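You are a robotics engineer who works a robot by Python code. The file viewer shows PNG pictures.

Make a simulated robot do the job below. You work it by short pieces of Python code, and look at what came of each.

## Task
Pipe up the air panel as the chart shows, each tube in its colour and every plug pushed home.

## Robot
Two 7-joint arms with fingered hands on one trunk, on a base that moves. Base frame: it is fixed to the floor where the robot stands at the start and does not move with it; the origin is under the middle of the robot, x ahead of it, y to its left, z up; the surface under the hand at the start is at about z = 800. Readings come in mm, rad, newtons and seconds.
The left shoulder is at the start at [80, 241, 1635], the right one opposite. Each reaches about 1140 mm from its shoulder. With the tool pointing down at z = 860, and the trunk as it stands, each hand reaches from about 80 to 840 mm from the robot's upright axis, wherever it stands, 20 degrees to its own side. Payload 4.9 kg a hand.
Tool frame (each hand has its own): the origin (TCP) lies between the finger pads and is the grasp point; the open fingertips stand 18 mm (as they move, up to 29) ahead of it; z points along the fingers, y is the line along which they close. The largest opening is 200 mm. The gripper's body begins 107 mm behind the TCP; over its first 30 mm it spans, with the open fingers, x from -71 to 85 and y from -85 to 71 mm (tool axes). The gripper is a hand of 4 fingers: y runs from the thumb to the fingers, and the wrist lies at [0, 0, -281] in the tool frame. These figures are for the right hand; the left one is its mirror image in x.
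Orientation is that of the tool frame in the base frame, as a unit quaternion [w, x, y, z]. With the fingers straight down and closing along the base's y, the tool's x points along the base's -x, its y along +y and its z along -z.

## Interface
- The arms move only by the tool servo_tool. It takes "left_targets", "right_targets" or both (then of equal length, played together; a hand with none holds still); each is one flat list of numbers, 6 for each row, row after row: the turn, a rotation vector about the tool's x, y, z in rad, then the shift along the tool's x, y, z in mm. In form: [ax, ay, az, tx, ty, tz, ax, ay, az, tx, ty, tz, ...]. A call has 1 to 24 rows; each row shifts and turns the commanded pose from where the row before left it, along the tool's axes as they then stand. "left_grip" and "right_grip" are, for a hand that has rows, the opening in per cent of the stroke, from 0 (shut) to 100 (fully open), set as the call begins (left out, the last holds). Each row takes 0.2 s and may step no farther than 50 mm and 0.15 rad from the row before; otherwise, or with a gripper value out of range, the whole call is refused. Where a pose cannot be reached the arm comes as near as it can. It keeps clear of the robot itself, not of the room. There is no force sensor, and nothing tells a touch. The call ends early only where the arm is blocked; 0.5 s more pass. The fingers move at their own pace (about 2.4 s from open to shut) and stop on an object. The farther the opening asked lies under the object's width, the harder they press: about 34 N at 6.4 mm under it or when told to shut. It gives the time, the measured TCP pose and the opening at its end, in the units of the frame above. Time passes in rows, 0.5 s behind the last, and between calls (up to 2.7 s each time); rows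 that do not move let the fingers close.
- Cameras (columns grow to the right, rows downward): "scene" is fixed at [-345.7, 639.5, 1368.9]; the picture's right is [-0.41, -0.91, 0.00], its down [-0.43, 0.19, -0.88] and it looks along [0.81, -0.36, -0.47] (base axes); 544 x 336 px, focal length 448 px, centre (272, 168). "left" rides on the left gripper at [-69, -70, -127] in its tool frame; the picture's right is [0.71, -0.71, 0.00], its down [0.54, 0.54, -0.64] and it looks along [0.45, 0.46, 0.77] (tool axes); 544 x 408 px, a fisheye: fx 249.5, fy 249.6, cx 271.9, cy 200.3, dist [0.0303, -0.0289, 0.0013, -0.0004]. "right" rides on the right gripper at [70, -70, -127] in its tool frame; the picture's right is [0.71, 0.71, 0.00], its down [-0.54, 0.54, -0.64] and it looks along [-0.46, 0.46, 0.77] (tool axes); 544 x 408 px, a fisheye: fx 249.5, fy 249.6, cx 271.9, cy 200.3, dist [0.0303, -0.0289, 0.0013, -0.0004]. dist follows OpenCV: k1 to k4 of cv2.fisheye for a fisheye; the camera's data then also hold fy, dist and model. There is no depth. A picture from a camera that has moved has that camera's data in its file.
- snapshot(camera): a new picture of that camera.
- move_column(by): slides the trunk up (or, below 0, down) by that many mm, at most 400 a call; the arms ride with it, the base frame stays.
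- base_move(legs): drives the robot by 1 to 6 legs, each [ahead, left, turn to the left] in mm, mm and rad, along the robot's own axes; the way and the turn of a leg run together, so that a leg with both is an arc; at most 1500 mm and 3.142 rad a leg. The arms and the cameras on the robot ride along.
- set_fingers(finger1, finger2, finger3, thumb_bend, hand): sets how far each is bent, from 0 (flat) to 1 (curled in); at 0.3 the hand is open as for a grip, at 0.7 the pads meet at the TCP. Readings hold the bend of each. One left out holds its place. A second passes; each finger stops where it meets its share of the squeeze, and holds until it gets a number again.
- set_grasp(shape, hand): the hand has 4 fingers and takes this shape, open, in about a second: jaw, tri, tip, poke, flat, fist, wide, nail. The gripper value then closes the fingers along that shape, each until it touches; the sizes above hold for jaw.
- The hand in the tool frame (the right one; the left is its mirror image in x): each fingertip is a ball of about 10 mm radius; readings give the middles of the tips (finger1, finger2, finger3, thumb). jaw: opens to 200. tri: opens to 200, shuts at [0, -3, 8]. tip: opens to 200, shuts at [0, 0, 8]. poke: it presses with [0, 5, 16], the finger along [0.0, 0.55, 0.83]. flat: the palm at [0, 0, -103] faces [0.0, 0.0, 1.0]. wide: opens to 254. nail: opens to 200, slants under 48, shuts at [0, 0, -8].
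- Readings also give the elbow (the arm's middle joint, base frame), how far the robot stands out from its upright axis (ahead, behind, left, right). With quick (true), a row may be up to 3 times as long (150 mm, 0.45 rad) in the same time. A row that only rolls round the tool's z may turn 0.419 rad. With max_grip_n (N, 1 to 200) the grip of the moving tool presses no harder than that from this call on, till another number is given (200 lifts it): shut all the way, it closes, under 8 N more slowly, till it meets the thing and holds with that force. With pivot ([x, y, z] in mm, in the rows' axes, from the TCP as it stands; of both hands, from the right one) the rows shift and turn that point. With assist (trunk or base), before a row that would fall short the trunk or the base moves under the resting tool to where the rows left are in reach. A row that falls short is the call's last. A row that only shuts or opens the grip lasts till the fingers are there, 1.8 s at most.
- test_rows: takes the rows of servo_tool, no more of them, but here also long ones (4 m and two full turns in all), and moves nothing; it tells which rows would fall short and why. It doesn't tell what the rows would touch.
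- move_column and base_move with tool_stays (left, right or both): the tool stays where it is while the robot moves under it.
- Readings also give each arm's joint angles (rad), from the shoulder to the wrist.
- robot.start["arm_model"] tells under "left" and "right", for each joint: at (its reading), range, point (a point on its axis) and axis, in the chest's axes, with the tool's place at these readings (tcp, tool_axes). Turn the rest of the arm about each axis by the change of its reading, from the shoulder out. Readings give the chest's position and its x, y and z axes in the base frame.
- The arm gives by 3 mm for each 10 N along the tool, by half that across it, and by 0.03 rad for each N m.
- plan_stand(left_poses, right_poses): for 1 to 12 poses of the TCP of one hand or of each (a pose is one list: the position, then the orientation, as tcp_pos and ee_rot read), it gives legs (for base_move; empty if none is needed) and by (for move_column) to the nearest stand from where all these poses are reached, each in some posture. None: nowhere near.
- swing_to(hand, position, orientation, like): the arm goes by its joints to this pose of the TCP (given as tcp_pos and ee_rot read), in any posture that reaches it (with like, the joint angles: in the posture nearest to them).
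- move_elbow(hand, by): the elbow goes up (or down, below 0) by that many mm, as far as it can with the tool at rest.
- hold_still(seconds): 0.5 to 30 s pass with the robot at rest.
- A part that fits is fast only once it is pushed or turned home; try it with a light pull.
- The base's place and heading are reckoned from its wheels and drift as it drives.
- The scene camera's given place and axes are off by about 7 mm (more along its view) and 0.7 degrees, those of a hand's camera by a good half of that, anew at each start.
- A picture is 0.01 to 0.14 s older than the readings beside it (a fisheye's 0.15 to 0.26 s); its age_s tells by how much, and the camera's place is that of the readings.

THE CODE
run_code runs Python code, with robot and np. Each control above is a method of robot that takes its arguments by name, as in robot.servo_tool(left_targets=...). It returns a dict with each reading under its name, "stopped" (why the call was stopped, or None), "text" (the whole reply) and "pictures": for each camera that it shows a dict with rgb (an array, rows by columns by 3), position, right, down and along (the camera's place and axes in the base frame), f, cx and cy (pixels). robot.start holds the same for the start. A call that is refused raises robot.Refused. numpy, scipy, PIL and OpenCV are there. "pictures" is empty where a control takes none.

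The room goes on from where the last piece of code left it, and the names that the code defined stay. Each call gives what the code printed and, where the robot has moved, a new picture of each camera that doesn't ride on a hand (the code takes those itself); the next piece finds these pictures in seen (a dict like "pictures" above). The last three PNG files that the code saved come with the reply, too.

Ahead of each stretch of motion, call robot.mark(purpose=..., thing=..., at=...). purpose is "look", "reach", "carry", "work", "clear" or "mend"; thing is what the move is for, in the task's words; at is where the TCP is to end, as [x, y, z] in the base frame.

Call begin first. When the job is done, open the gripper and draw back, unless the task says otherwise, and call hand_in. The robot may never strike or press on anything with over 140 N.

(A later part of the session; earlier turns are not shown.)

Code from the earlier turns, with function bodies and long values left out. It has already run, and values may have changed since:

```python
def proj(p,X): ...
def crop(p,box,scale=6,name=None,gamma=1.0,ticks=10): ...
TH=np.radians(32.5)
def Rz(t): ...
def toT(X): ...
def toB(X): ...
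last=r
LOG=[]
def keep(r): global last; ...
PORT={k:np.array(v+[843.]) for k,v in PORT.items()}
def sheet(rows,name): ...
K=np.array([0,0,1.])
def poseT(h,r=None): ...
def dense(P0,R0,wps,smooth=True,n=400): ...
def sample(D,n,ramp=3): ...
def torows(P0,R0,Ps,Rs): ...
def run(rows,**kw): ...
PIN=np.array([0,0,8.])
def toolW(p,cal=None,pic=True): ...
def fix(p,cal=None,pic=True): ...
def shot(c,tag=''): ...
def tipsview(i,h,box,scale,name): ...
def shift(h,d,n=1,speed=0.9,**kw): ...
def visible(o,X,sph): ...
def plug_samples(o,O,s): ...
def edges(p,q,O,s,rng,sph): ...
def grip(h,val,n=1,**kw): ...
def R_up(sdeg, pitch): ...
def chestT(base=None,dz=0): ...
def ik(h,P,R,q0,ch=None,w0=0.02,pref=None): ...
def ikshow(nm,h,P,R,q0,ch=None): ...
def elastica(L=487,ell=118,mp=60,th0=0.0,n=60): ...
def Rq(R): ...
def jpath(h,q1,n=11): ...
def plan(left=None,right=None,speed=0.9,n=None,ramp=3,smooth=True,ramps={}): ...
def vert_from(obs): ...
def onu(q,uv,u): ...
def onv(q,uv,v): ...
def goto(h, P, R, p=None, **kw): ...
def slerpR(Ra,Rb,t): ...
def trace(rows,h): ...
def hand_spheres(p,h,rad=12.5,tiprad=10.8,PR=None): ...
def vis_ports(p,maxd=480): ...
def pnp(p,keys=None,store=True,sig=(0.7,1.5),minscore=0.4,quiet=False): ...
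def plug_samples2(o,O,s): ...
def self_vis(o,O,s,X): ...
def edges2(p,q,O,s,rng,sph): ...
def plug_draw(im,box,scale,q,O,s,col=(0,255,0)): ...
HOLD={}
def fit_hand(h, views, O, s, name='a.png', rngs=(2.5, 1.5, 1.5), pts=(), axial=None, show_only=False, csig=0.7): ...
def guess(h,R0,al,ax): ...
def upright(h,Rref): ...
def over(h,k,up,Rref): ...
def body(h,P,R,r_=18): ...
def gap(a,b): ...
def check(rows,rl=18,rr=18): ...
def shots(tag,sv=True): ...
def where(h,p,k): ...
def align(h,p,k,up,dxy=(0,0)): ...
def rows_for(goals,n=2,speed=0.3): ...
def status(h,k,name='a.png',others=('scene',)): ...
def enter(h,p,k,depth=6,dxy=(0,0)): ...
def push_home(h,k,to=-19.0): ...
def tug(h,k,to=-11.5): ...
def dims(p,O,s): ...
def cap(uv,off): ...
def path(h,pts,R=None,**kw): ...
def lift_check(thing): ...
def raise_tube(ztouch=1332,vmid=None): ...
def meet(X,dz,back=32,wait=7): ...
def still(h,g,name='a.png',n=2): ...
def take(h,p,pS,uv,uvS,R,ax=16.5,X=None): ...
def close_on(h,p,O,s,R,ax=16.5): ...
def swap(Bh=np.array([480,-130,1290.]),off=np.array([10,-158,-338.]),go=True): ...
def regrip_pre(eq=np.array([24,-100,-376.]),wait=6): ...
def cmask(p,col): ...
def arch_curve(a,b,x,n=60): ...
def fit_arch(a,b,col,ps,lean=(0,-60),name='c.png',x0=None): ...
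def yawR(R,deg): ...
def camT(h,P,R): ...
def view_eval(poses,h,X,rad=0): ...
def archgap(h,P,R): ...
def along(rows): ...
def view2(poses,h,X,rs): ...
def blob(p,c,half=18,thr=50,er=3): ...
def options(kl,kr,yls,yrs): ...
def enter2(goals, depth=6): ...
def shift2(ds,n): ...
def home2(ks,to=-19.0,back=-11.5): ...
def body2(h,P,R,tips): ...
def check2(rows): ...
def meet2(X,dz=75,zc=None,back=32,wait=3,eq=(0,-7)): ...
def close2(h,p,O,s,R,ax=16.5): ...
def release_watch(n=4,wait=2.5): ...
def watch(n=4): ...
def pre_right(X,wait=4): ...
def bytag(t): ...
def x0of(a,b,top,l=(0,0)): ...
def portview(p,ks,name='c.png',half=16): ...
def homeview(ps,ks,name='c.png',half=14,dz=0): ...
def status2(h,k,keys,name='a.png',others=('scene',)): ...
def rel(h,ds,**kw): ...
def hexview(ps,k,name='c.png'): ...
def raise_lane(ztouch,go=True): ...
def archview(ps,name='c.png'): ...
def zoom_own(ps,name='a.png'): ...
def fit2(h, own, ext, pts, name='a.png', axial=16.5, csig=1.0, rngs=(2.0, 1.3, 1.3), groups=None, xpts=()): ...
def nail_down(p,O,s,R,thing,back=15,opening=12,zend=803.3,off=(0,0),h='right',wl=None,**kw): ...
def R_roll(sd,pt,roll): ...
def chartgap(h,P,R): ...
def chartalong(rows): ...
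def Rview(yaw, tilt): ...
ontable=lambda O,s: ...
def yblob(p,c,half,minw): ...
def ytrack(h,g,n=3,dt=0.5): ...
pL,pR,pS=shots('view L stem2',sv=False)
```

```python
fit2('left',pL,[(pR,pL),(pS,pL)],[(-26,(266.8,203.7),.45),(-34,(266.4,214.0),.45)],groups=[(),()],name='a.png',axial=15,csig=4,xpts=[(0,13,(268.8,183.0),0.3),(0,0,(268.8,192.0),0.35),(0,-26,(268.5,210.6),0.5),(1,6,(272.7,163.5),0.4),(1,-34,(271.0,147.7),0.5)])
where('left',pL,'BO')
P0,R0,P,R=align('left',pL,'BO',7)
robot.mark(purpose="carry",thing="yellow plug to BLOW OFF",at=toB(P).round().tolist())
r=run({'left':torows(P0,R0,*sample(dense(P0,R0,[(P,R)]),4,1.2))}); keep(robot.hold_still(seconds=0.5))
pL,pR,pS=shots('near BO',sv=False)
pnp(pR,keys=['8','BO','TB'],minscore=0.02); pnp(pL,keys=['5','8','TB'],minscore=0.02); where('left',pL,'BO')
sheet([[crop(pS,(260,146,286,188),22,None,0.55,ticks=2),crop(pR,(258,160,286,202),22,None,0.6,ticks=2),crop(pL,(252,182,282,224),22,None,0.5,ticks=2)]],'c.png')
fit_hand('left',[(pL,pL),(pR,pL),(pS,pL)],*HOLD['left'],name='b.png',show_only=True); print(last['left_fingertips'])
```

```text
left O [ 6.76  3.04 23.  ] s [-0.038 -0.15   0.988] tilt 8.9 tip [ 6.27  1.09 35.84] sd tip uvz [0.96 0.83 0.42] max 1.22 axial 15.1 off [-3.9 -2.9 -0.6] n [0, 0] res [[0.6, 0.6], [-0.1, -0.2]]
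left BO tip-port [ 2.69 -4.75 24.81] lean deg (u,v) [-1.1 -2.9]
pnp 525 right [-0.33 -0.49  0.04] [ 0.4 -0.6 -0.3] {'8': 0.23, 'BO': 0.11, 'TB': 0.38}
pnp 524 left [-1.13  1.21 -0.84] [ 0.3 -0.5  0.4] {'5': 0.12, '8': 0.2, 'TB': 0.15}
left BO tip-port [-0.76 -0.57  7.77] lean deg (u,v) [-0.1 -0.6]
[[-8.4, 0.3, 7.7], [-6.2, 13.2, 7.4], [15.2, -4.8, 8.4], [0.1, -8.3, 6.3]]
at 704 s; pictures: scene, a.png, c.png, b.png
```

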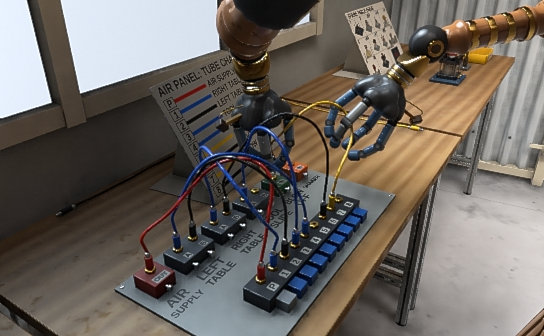

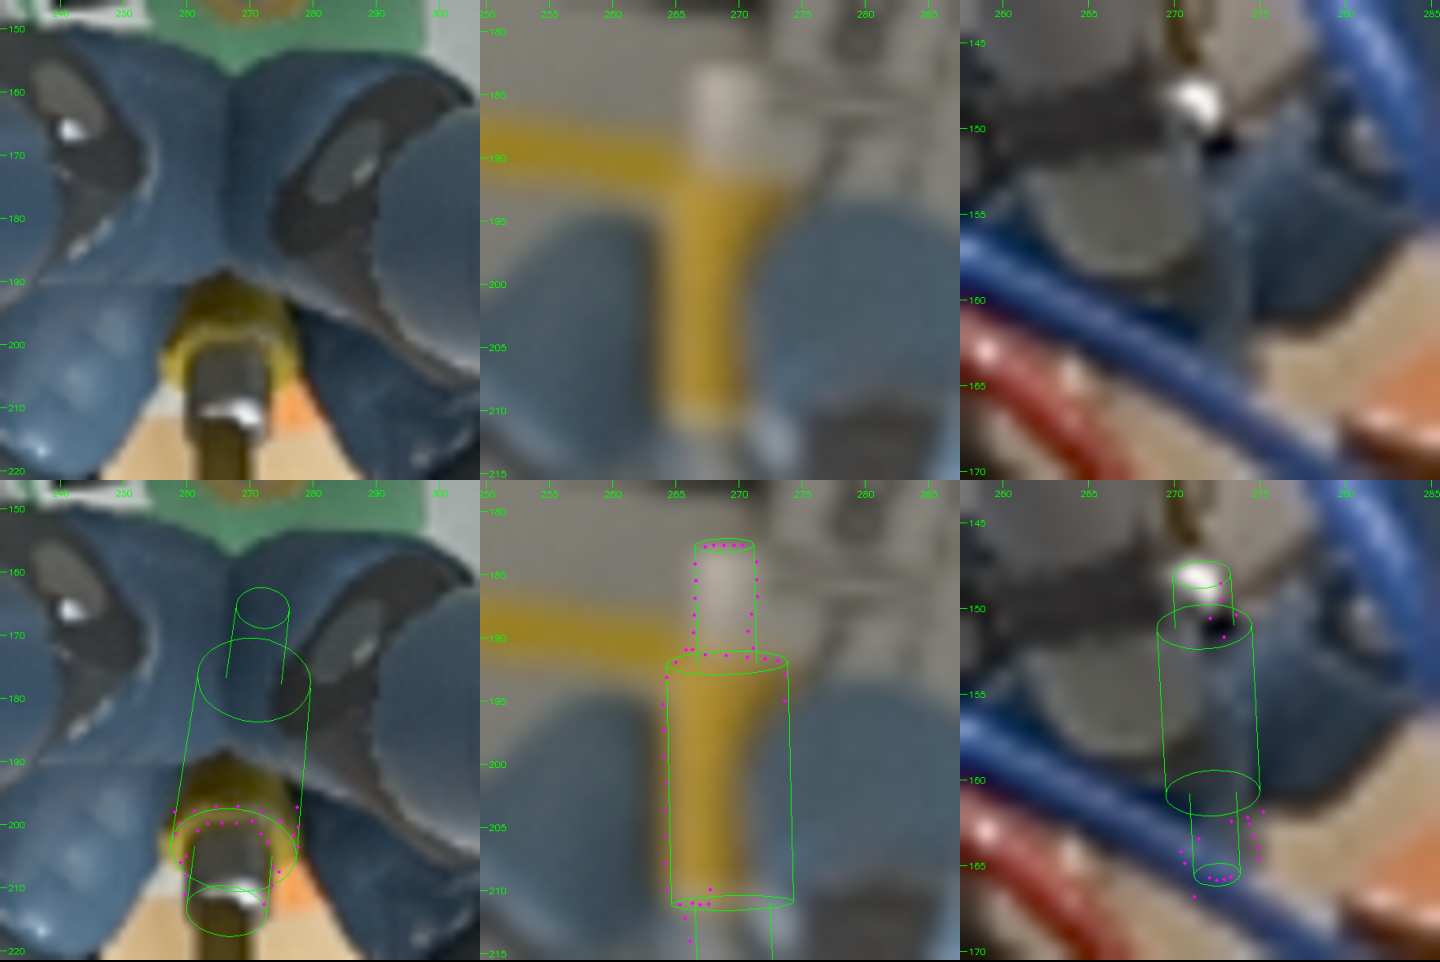

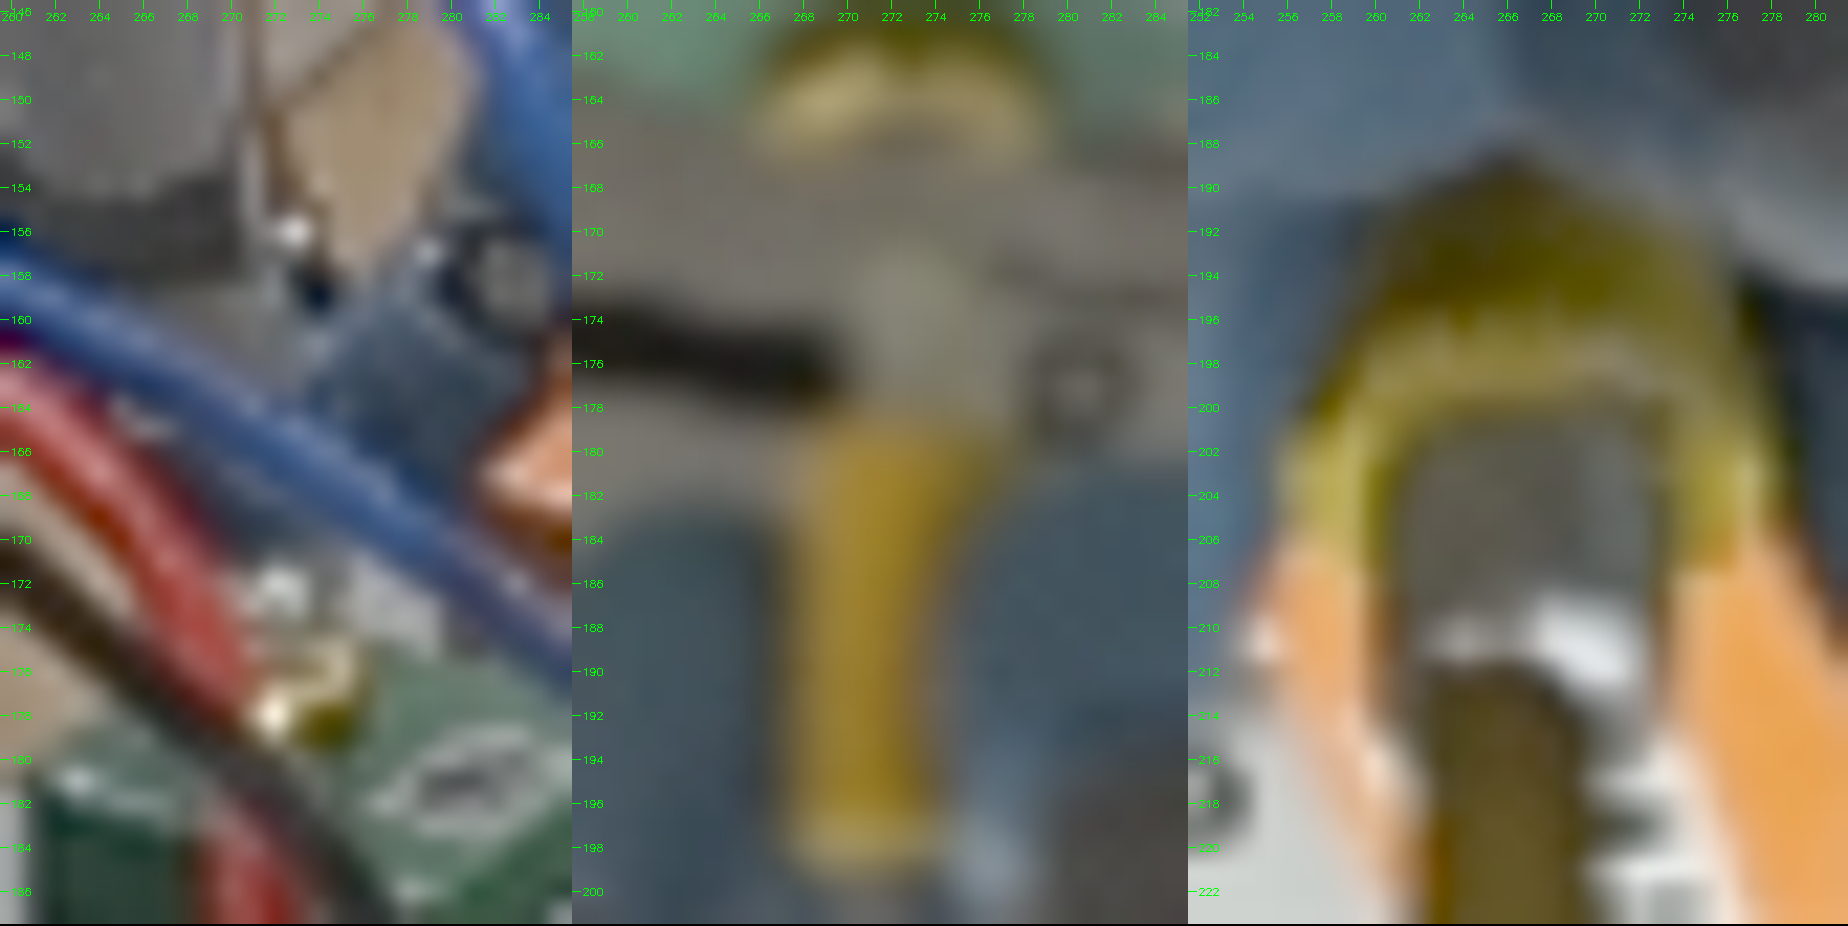

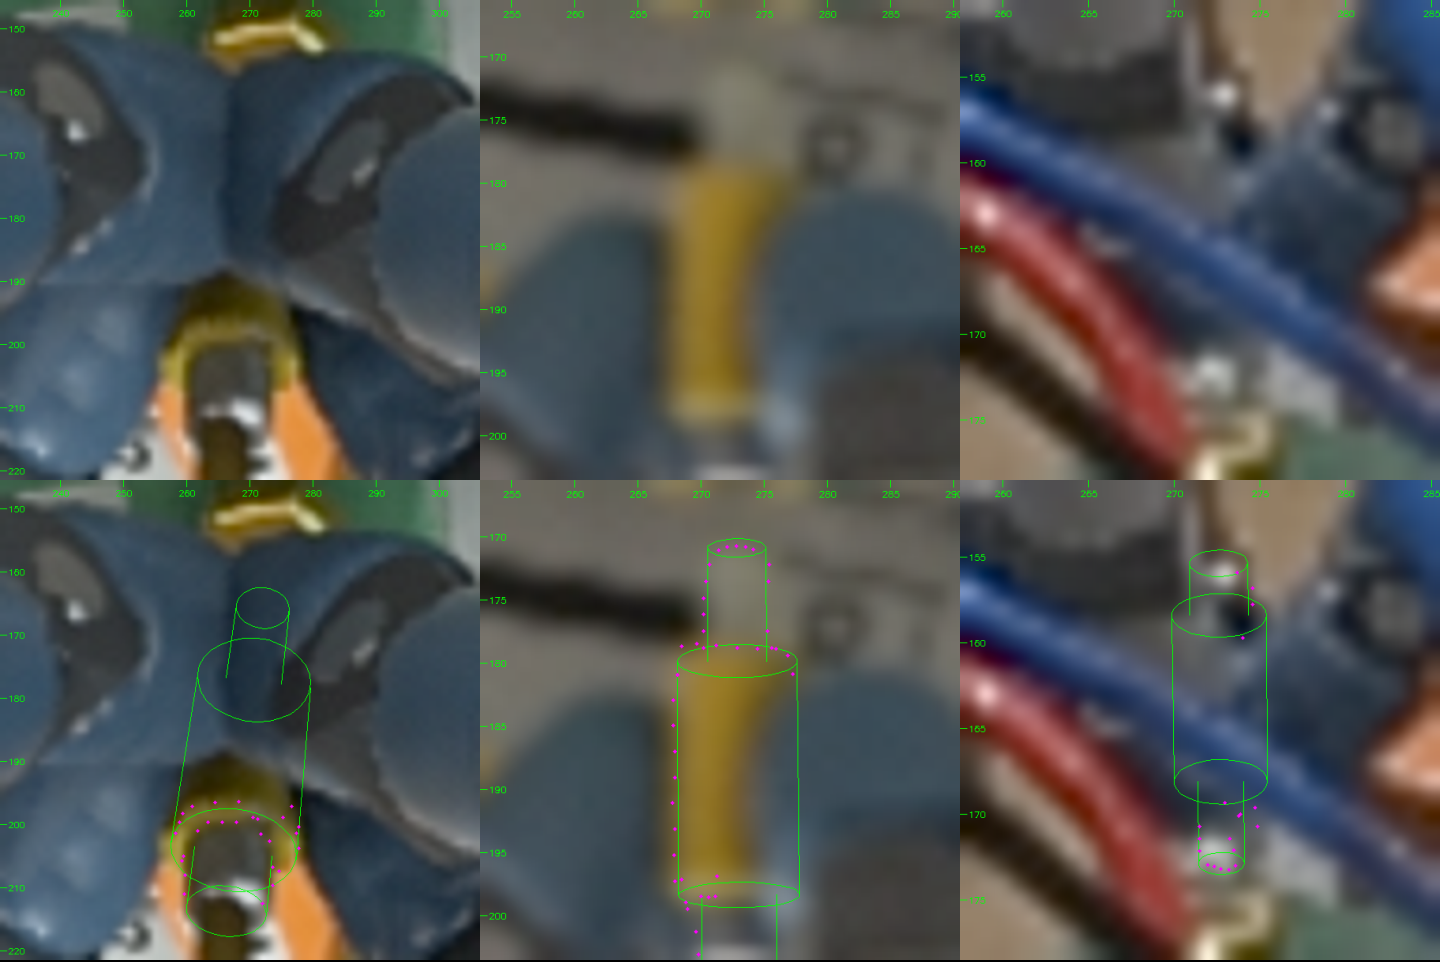

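```python
old=[p for p in LOG if p['cam']=='scene' and p['tag']=='view L stem2'][-1]; older=[p for p in LOG if p['cam']=='scene' and p['tag']=='clear bk2'][-1]
np.set_printoptions(linewidth=200)
for nm,p in(('now',pS),('old',old),('older',older)):
    a=np.asarray(p['rgb']).astype(int).mean(2); print(nm); print('   ',list(range(268,280)))
    for y in range(168,178): print(y,a[y,268:280].round().astype(int))
print(proj(fix(pS),toB(PORT['BO'])))
```

```text
now
    [268, 269, 270, 271, 272, 273, 274, 275, 276, 277, 278, 279]
168 [14 19 25 40 44 39 39 45 54 72 38 25]
169 [21 15 17 22 27 37 39 37 40 52 57 48]
170 [42 23 17 20 27 34 44 51 46 42 43 44]
171 [62 39 32 31 61 53 53 63 91 58 37 35]
172 [ 64  65  78  85 162 128  56  63 116 112  70  40]
173 [ 59  58  80 116  99 117  56  83 118 111 114  90]
174 [ 55  56  63  62  65  65  52  70 100 108 118 103]
175 [ 61  58  59  84  71  70  94 110  64  54  73  92]
176 [ 39  57  55  57  60  59  77 122  57  48  52  59]
177 [ 13  32  49  65 133 113 105  83  40  55  56  58]
old
    [268, 269, 270, 271, 272, 273, 274, 275, 276, 277, 278, 279]
168 [102 104 111 111  69  47  34  39  49  76 122 121]
169 [108 105 100 105 110 108  59  33  34  44  64  80]
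170 [ 93 111 103 100 107 114 122  77  47  38  38  46]
171 [ 65 117 107  99 103 113 125 130 108  58  37  35]
172 [ 56  86 106 102 114 121 119 125 120 109  74  40]
173 [ 55  59  83  85  75 116 124 121 118 116 119  88]
174 [ 53  57  67  63  72  68  65  75 102 111 118 101]
175 [ 59  59  64  88  77  76 108 125  69  62  76  93]
176 [ 40  57  60  59  64  62  85 132  63  57  61  67]
177 [ 11  33  52  67 137 121 117  92  43  61  63  65]
older
    [268, 269, 270, 271, 272, 273, 274, 275, 276, 277, 278, 279]
168 [106 109 115 116  72  47  31  39  53  84 127 125]
169 [112 112 105 110 114 113  60  34  35  46  70  90]
170 [ 95 118 109 105 111 118 126  79  48  39  46  55]
171 [ 64 119 112 103 104 118 129 135 110  62  39  45]
172 [ 56  88 110 105 116 124 121 129 125 116  75  45]
173 [ 50  58  92 104  98 120 123 122 120 120 124  93]
174 [ 49  52  77  93  90  93  92  97 109 116 119 103]
175 [ 57  53  61 101  86  85 118 130  83  85  92 103]
176 [ 41  55  53  62  73  69 100 138  73  83  83  88]
177 [ 15  35  49  73 154 128 124  97  55  83  85  86]
[272.34441013 175.69913327]
at 704 s; pictures: none, as the robot has not moved
```

```python
fit2('left',pL,[(pR,pL),(pS,pL)],[(-26,(266.8,203.7),.5),(-34,(266.4,213.8),.5)],groups=[(),()],name='a.png',axial=15,csig=5,xpts=[(0,13,(272.9,171.0),0.3),(0,0,(272.6,179.6),0.35),(0,-26,(272.2,198.3),0.5),(1,12,(273.8,172.3),0.25),(1,-34,(272.8,155.7),0.5)])
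where('left',pL,'BO')
```

```text
left O [ 6.93  4.62 23.03] s [-0.027 -0.097  0.995] tilt 5.8 tip [ 6.58  3.35 35.97] sd tip uvz [0.54 0.5  0.32] max 0.64 axial 15.2 off [-3.9 -3.6 -0.5] n [0, 0] res [[0.3, 0.8], [-0.1, -0.2]]
left BO tip-port [-2.5  -2.04  8.02] lean deg (u,v) [-2.4 -2.7]
at 704 s; pictures: a.png
```

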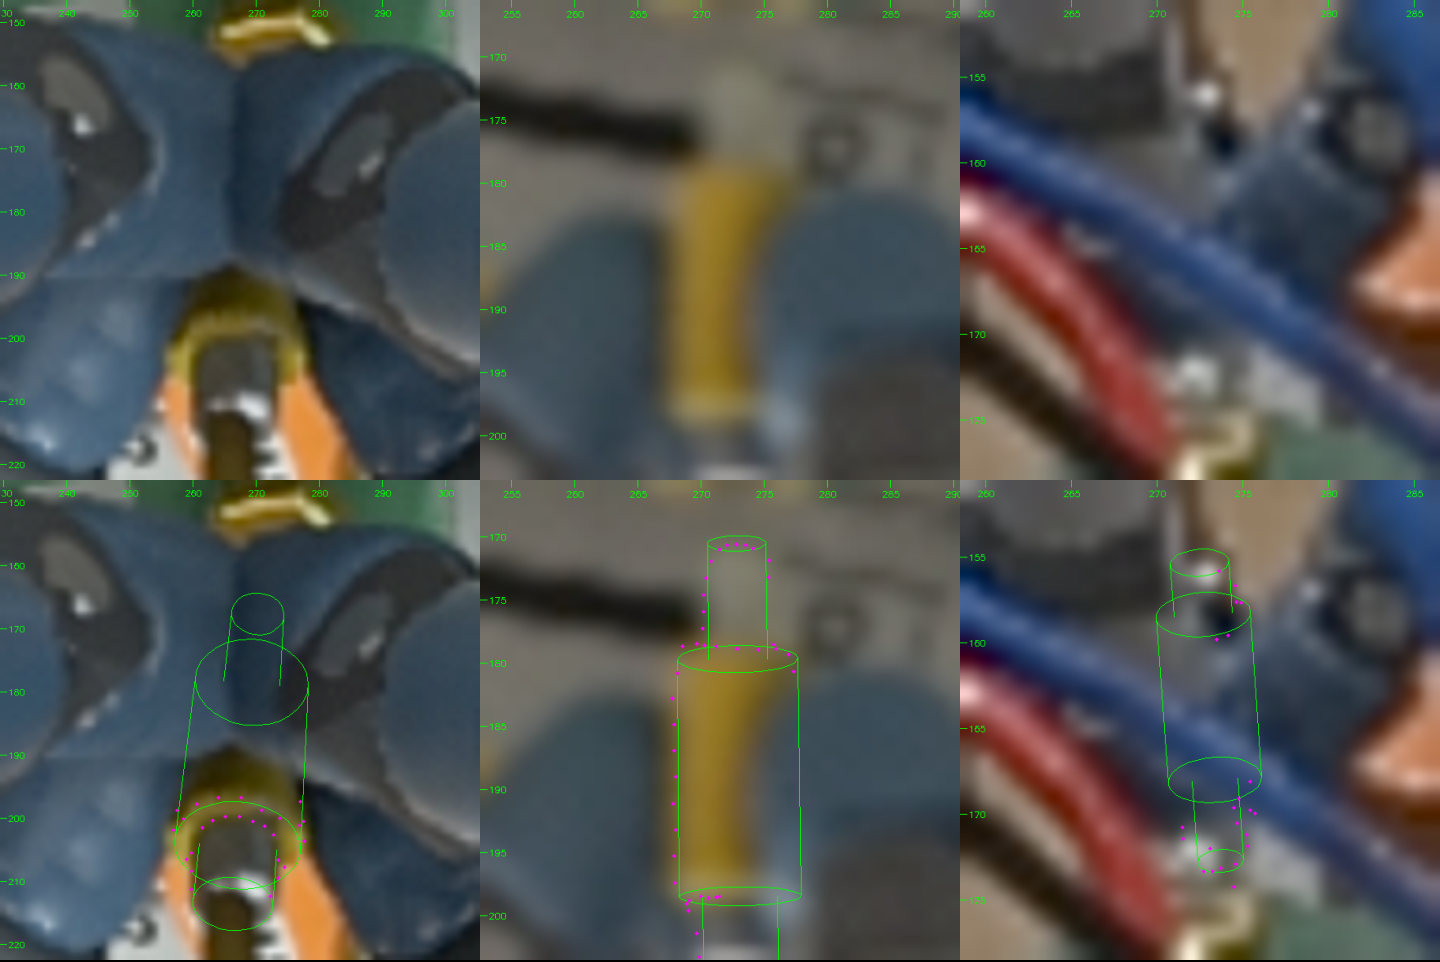

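```python
P0,R0,P,R=align('left',pL,'BO',3.5)
r=run({'left':torows(P0,R0,*sample(dense(P0,R0,[(P,R)]),3,1.2))}); keep(robot.hold_still(seconds=0.5))
pL,pR,pS=shots('near BO2',sv=False)
pnp(pR,keys=['8','BO','TB'],minscore=0.02); pnp(pL,keys=['5','8','TB'],minscore=0.02); where('left',pL,'BO')
sheet([[crop(pS,(260,146,286,188),22,None,0.55,ticks=2),crop(pR,(258,160,286,202),22,None,0.6,ticks=2),crop(pL,(252,182,282,224),22,None,0.5,ticks=2)]],'c.png')
fit_hand('left',[(pL,pL),(pR,pL),(pS,pL)],*HOLD['left'],name='b.png',show_only=True); print(last['left_fingertips'])
a=np.asarray(pS['rgb']).astype(int).mean(2); print('   ',list(range(268,280)))
for y in range(168,178): print(y,a[y,268:280].round().astype(int))
```

```text
pnp 528 right [-0.07 -0.26 -0.14] [ 0.2 -0.4 -0.3] {'8': 0.12, 'BO': 0.14, 'TB': 0.32}
pnp 527 left [-0.18  1.24  0.12] [ 0.1  0.2 -0.1] {'5': 0.22, '8': 0.19, 'TB': 0.07}
left BO tip-port [-0.34  0.37  3.56] lean deg (u,v) [-0.3  0.3]
[[-8.4, 0.3, 7.7], [-6.2, 13.2, 7.4], [15.2, -4.8, 8.4], [0.1, -8.3, 6.3]]
    [268, 269, 270, 271, 272, 273, 274, 275, 276, 277, 278, 279]
168 [11 15 22 38 48 39 41 45 54 71 37 26]
169 [24 23 21 22 22 30 43 38 42 51 55 44]
170 [40 19 15 17 15 27 39 43 36 41 43 42]
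171 [65 33 21 24 28 36 61 73 53 52 38 35]
172 [ 68  49  31  24  30  54  71 117 121 114  75  40]
173 [ 63  60  53  37  40  65  68 110 117 118 123  91]
174 [ 56  63  69  52  50  62  60  74 105 111 123 105]
175 [ 60  63  62  78  62  54  80 102  63  53  74  92]
176 [ 38  58  58  56  57  54  67 111  60  46  50  57]
177 [ 14  33  51  70 130 106  96  73  42  53  53  56]
at 707 s; pictures: scene, c.png, b.png
```

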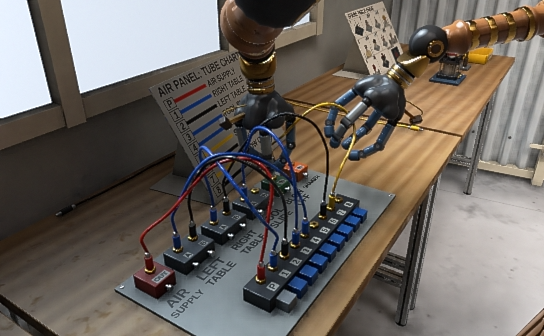

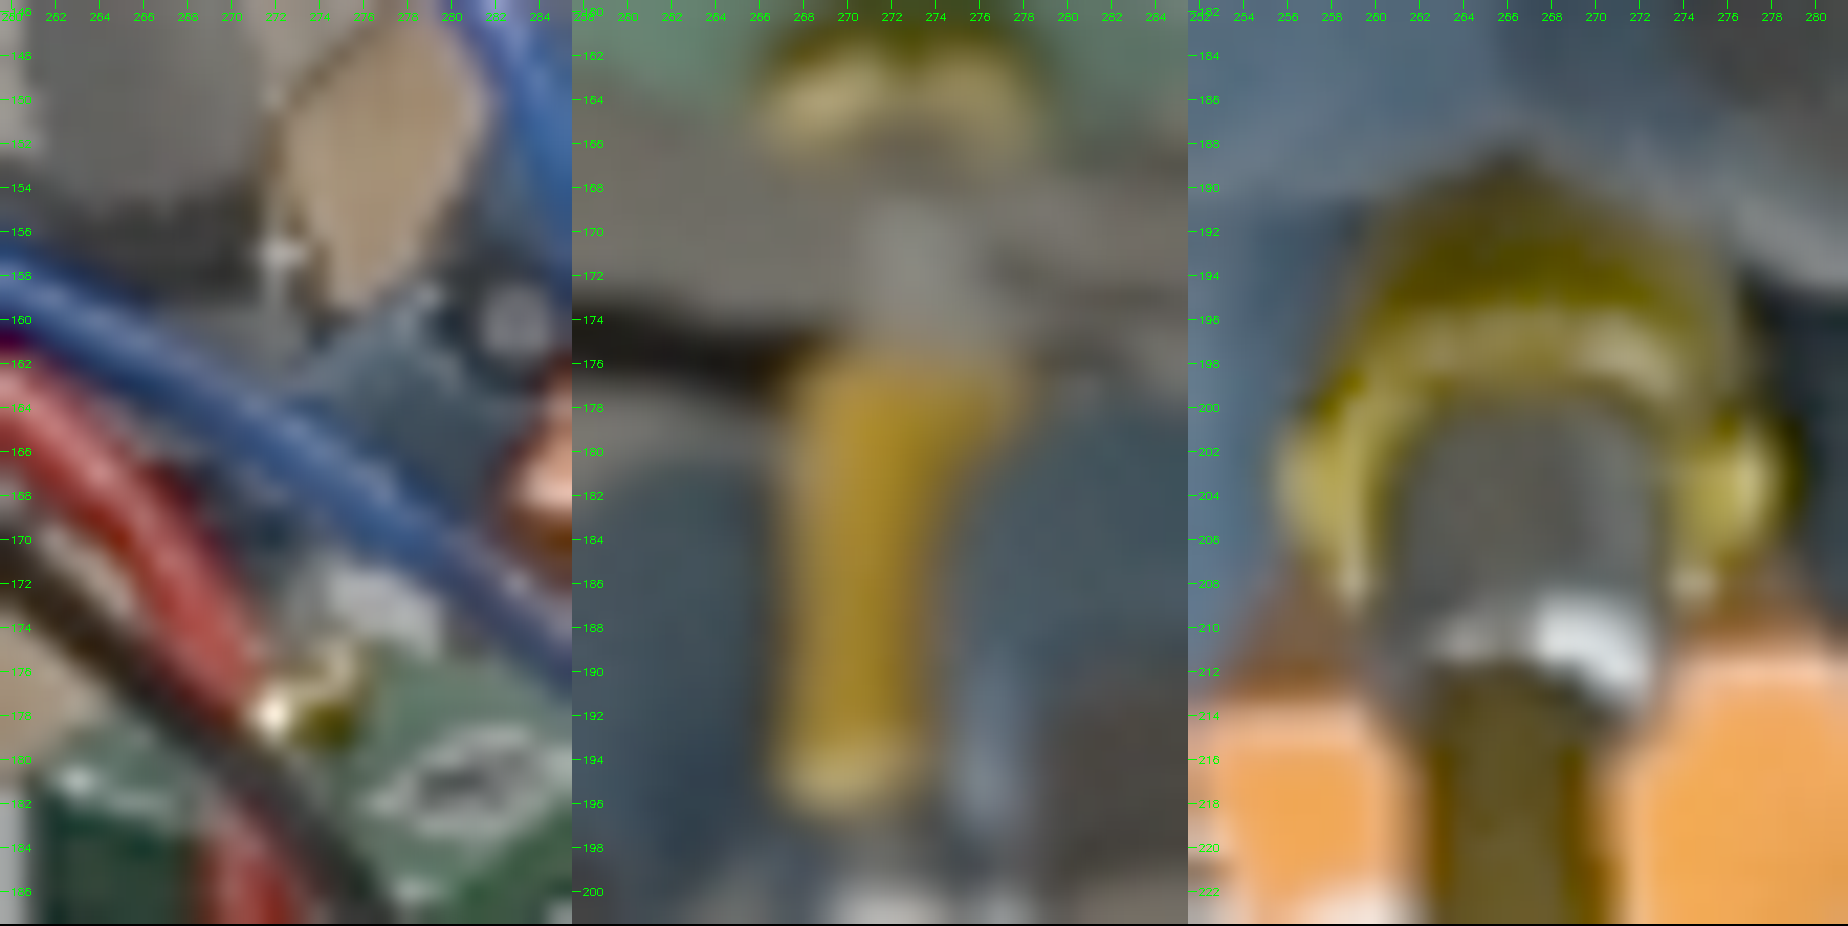

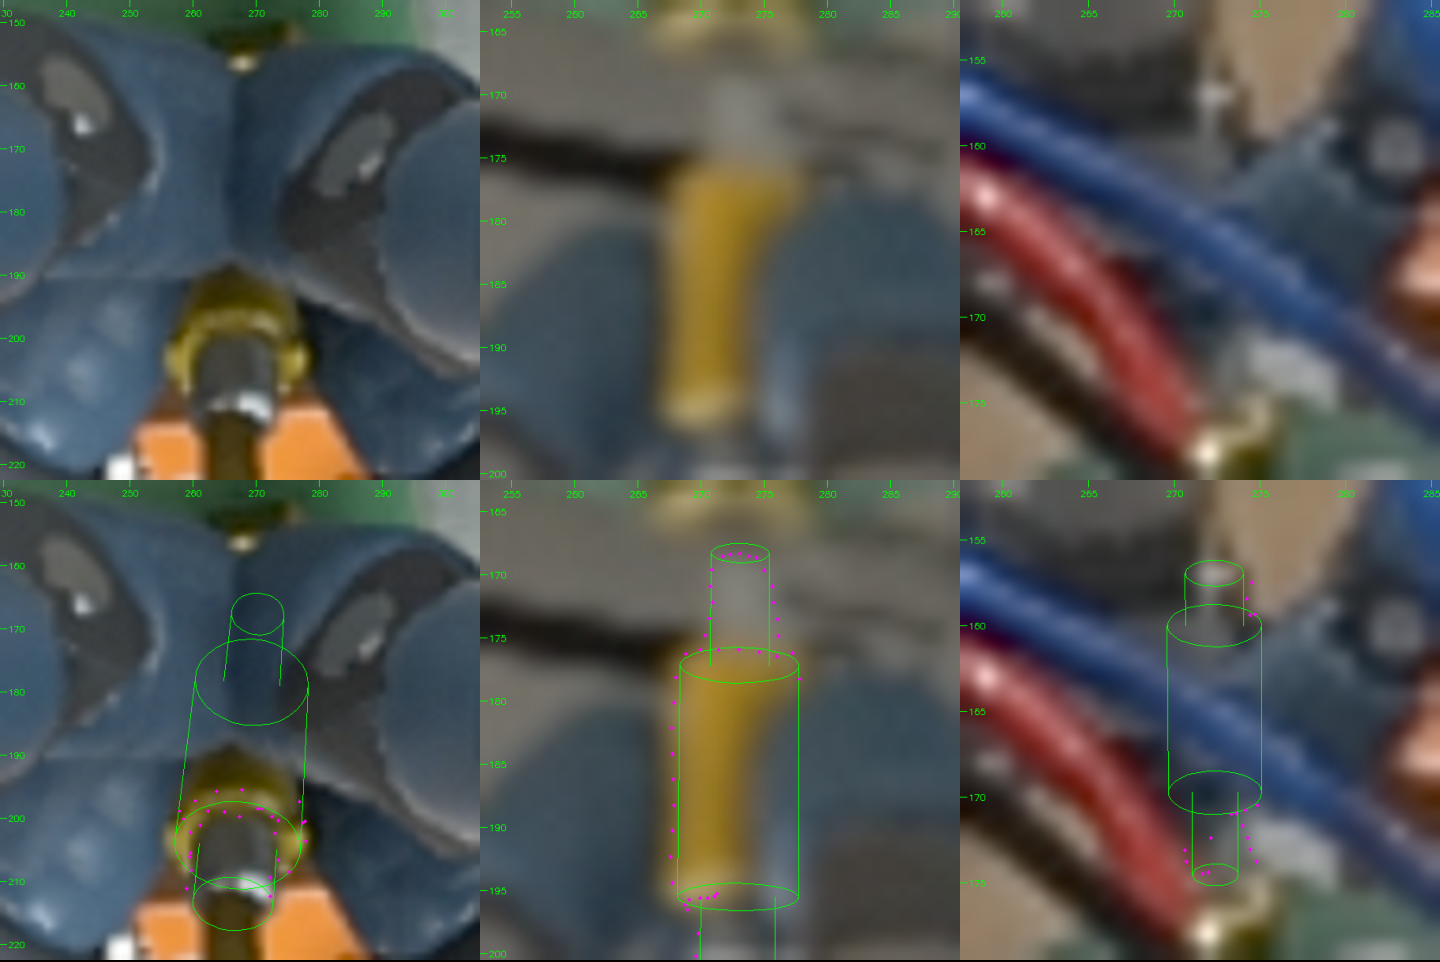

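```python
robot.mark(purpose="work",thing="plug into BLOW OFF",at=toB(poseT('left')[0]-16*K).round().tolist())
r=rel('left',[[0.85,0.1,0],[0,0,-2.5],[0,0,-2.5],[0,0,-2.5],[0,0,-3]]); print(r.get('stopped'))
d=status2('left','BO',['5','8','TB'],others=('right','scene'))
```

```text
None
left BO tip-port [ 1.53  0.15 -6.76] lean deg (u,v) [-0.3  0.2]
pnp 530 left [-0.11  0.46  0.64] [ 0.1  0.3 -0.9] {'5': 0.34, '8': 0.15, 'TB': 0.08}
left BO tip-port [ 1.41  0.62 -6.12] lean deg (u,v) [-0.3  0.2]
[[-8.4, 0.3, 7.7], [-6.2, 13.2, 7.4], [13.3, -5.4, 8.3], [0.1, -8.3, 6.3]] 6.4
at 709 s; pictures: scene, a.png
```

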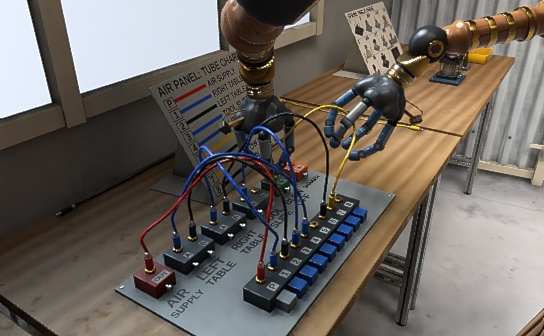

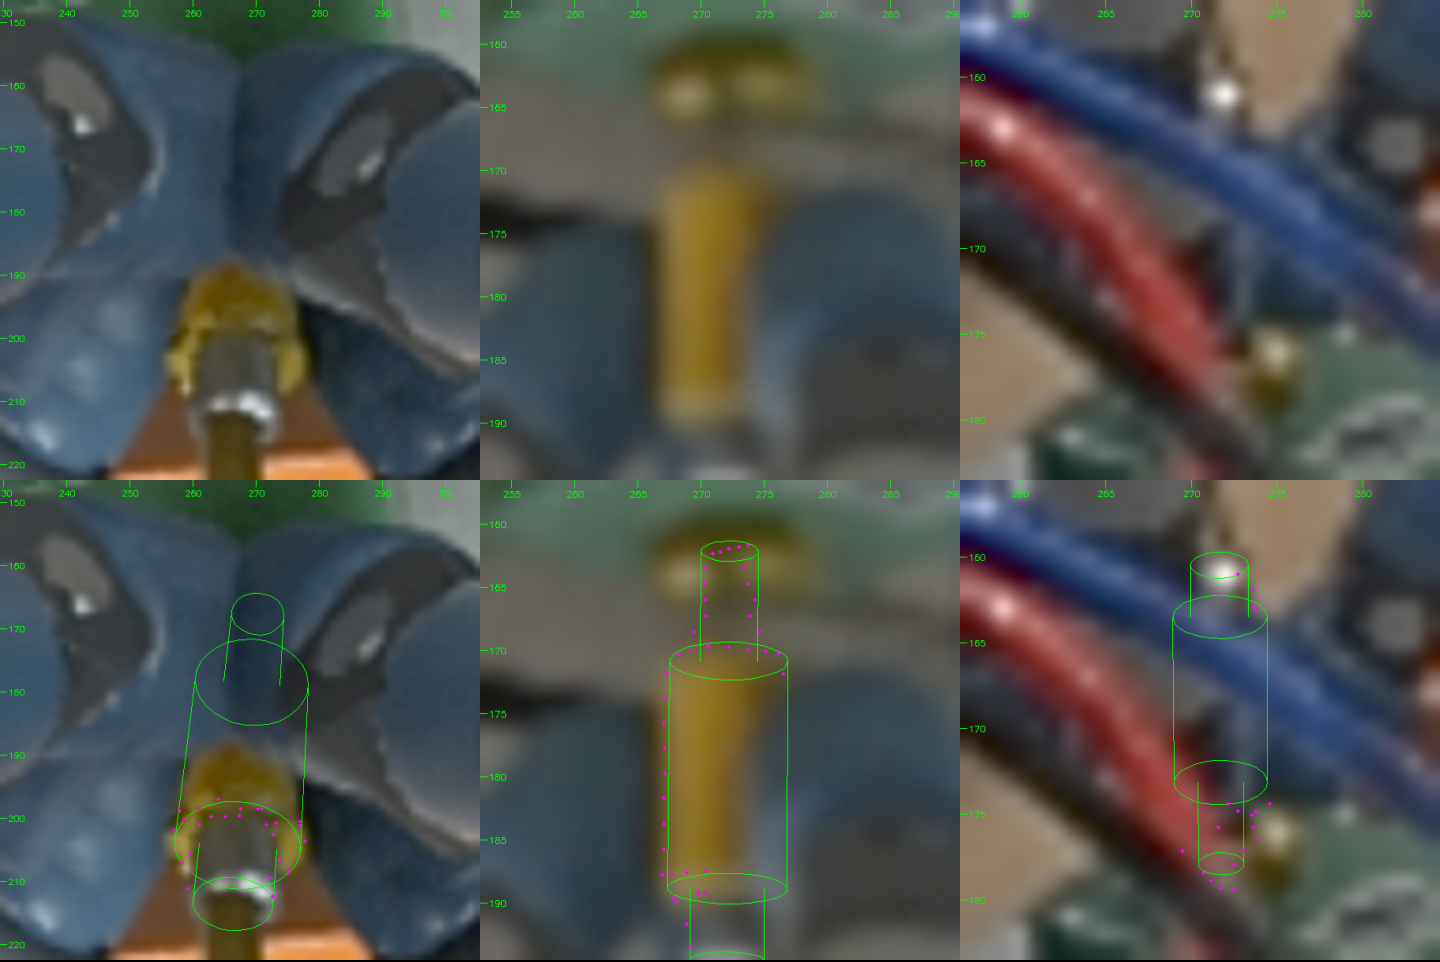

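```python
r=shift('left',[0,0,-11],n=3); print(r.get('stopped'))
d=status2('left','BO',['5','8','TB'],others=('right','scene'))
```

```text
None
left BO tip-port [  1.94   1.95 -16.72] lean deg (u,v) [-0.3  0.3]
pnp 533 left [0.1  0.77 0.24] [-0.3  0.4  0.4] {'5': 0.05, '8': 0.14, 'TB': 0.09}
left BO tip-port [  2.02   2.71 -16.48] lean deg (u,v) [-0.3  0.3]
[[-8.7, -0.7, 7.2], [-4.8, 11.7, 7.1], [13.4, -3.7, 7.2], [0.1, -8.3, 6.3]] 6.6
at 712 s; pictures: scene, a.png
```

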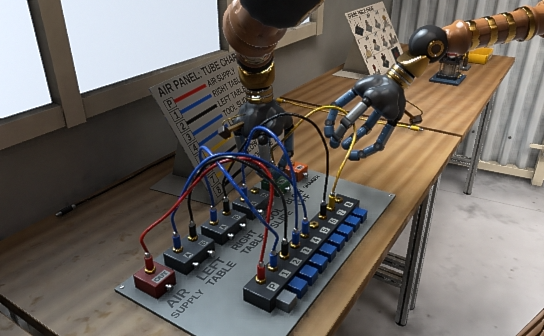

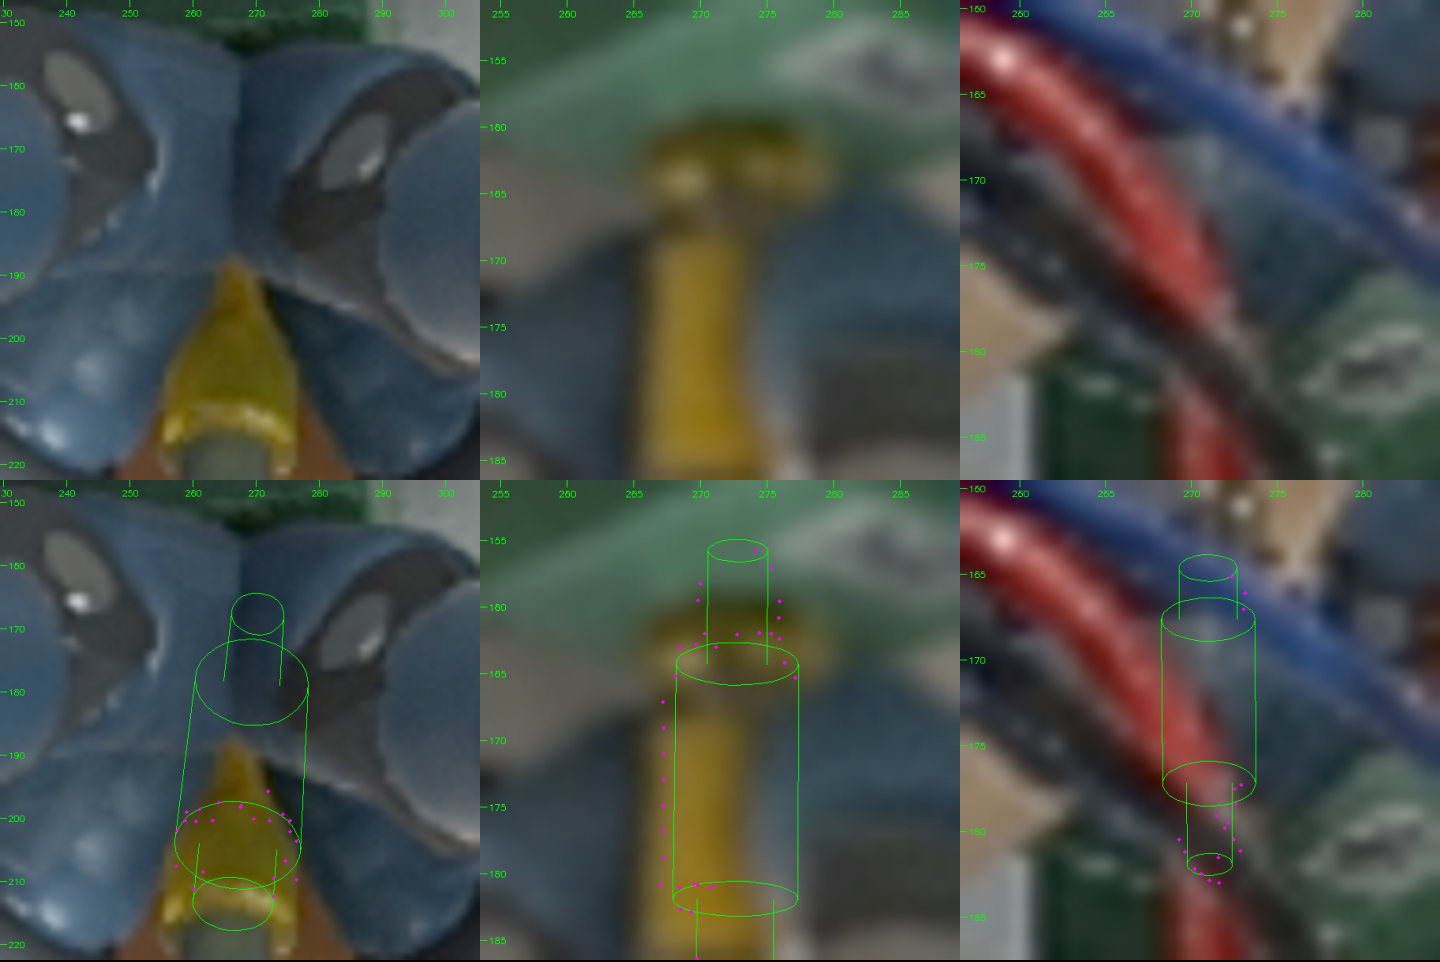

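```python
pL=bytag('push BO','left') if False else [p for p in LOG if p['cam']=='left'][-1]
Pw,Rw=toolW(pL); Pc,Rc=toT(Pw),Rz(-TH)@Rw
Pt=PORT['BO']+np.array([-0.3,-0.5,4.5+16.5])-Rc@PIN; print((Pt-Pc).round(1))
robot.mark(purpose="mend",thing="hold on the plug in BLOW OFF",at=toB(Pt).round().tolist())
grip('left',15)
r=goto('left',Pt,Rc,pL,speed=0.1,n=3); keep(robot.hold_still(seconds=0.5))
pL,pR,pS=shots('regrip BO',sv=False); pnp(pL,keys=['5','8','TB'],minscore=0.02); pnp(pR,keys=['8','TB'],minscore=0.02)
homeview([pL,pR],['BO'],name='a.png',dz=4.5); tipsview(pL['id'],'left',(200,120,340,260),5,'b.png'); print(last['left_fingertips'])
```

```text
[ -3.6 -12.5  10.1]
pnp 536 left [ 0.66  2.83 -0.14] [0.  0.2 2.1] {'5': 0.05, '8': 0.32, 'TB': 0.24}
pnp 537 right [ 0.15 -0.31  0.52] [ 0.4 -0.1 -0.8] {'8': 0.1, 'TB': 0.26}
[[-24.0, -0.4, 8.3], [-0.4, 24.1, 8.2], [24.7, 0.6, 8.0], [-0.2, -25.2, 8.1]]
at 715 s; pictures: scene, a.png, b.png
```

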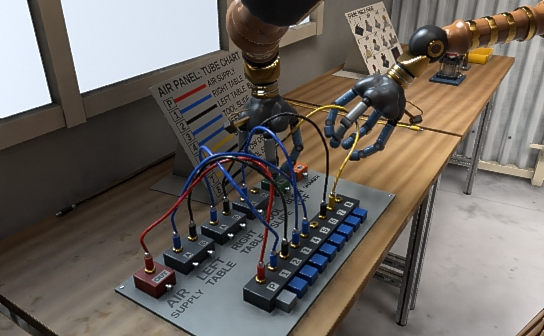

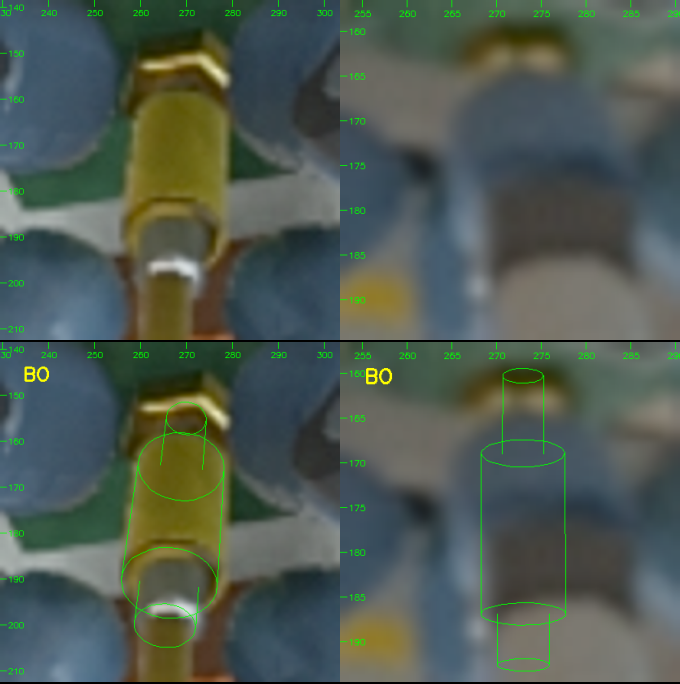

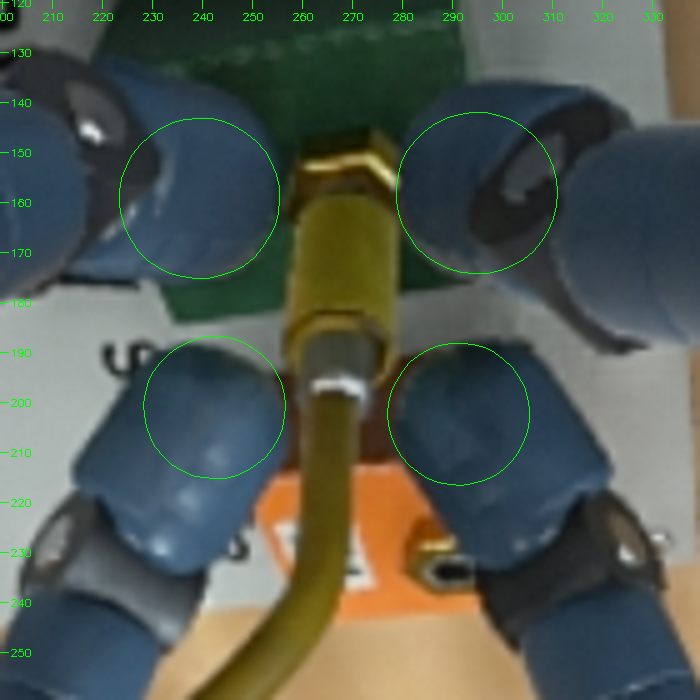

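```python
r=grip('left',0,max_grip_n=32); print(last['left_fingertips'],last['left_gripper_width'])
p=shot('left','regripped'); pnp(p,keys=['5','8','TB'],minscore=0.02); Pw,Rw=toolW(p); Pc,Rc=toT(Pw),Rz(-TH)@Rw
HOLD['left']=(Rc.T@(PORT['BO']+4.5*K-Pc),Rc.T@(-K)); print(HOLD['left'])
robot.mark(purpose="work",thing="plug into BLOW OFF",at=toB(Pc-5*K).round().tolist())
r=shift('left',[0,0,-11.5],n=3); print(r.get('stopped'))
d=status2('left','BO',['5','8','TB'],others=('right','scene'))
```

```text
[[-15.3, 0.5, 7.9], [0.7, 11.1, 7.5], [12.4, 0.2, 7.2], [0.5, -16.6, 8.2]] 9.4
pnp 539 left [-1.44  0.78  0.51] [-0.2  0.3  1.5] {'5': 0.15, '8': 0.37, 'TB': 0.17}
(array([-1.04755198, -3.69523683, 22.30706728]), array([-0.0203802 , -0.09854782,  0.9949236 ]))
None
left BO tip-port [  0.89  -0.81 -16.  ] lean deg (u,v) [0.2 0.1]
pnp 540 left [-0.08  1.38  1.18] [-0.3  0.9  1.4] {'5': 0.17, '8': 0.41, 'TB': 0.17}
left BO tip-port [  0.78   0.58 -14.82] lean deg (u,v) [0.2 0.1]
[[-13.9, 1.1, 8.7], [1.1, 11.0, 7.2], [11.2, 1.6, 6.4], [0.6, -15.0, 6.4]] 10.4
at 717 s; pictures: scene, a.png
```

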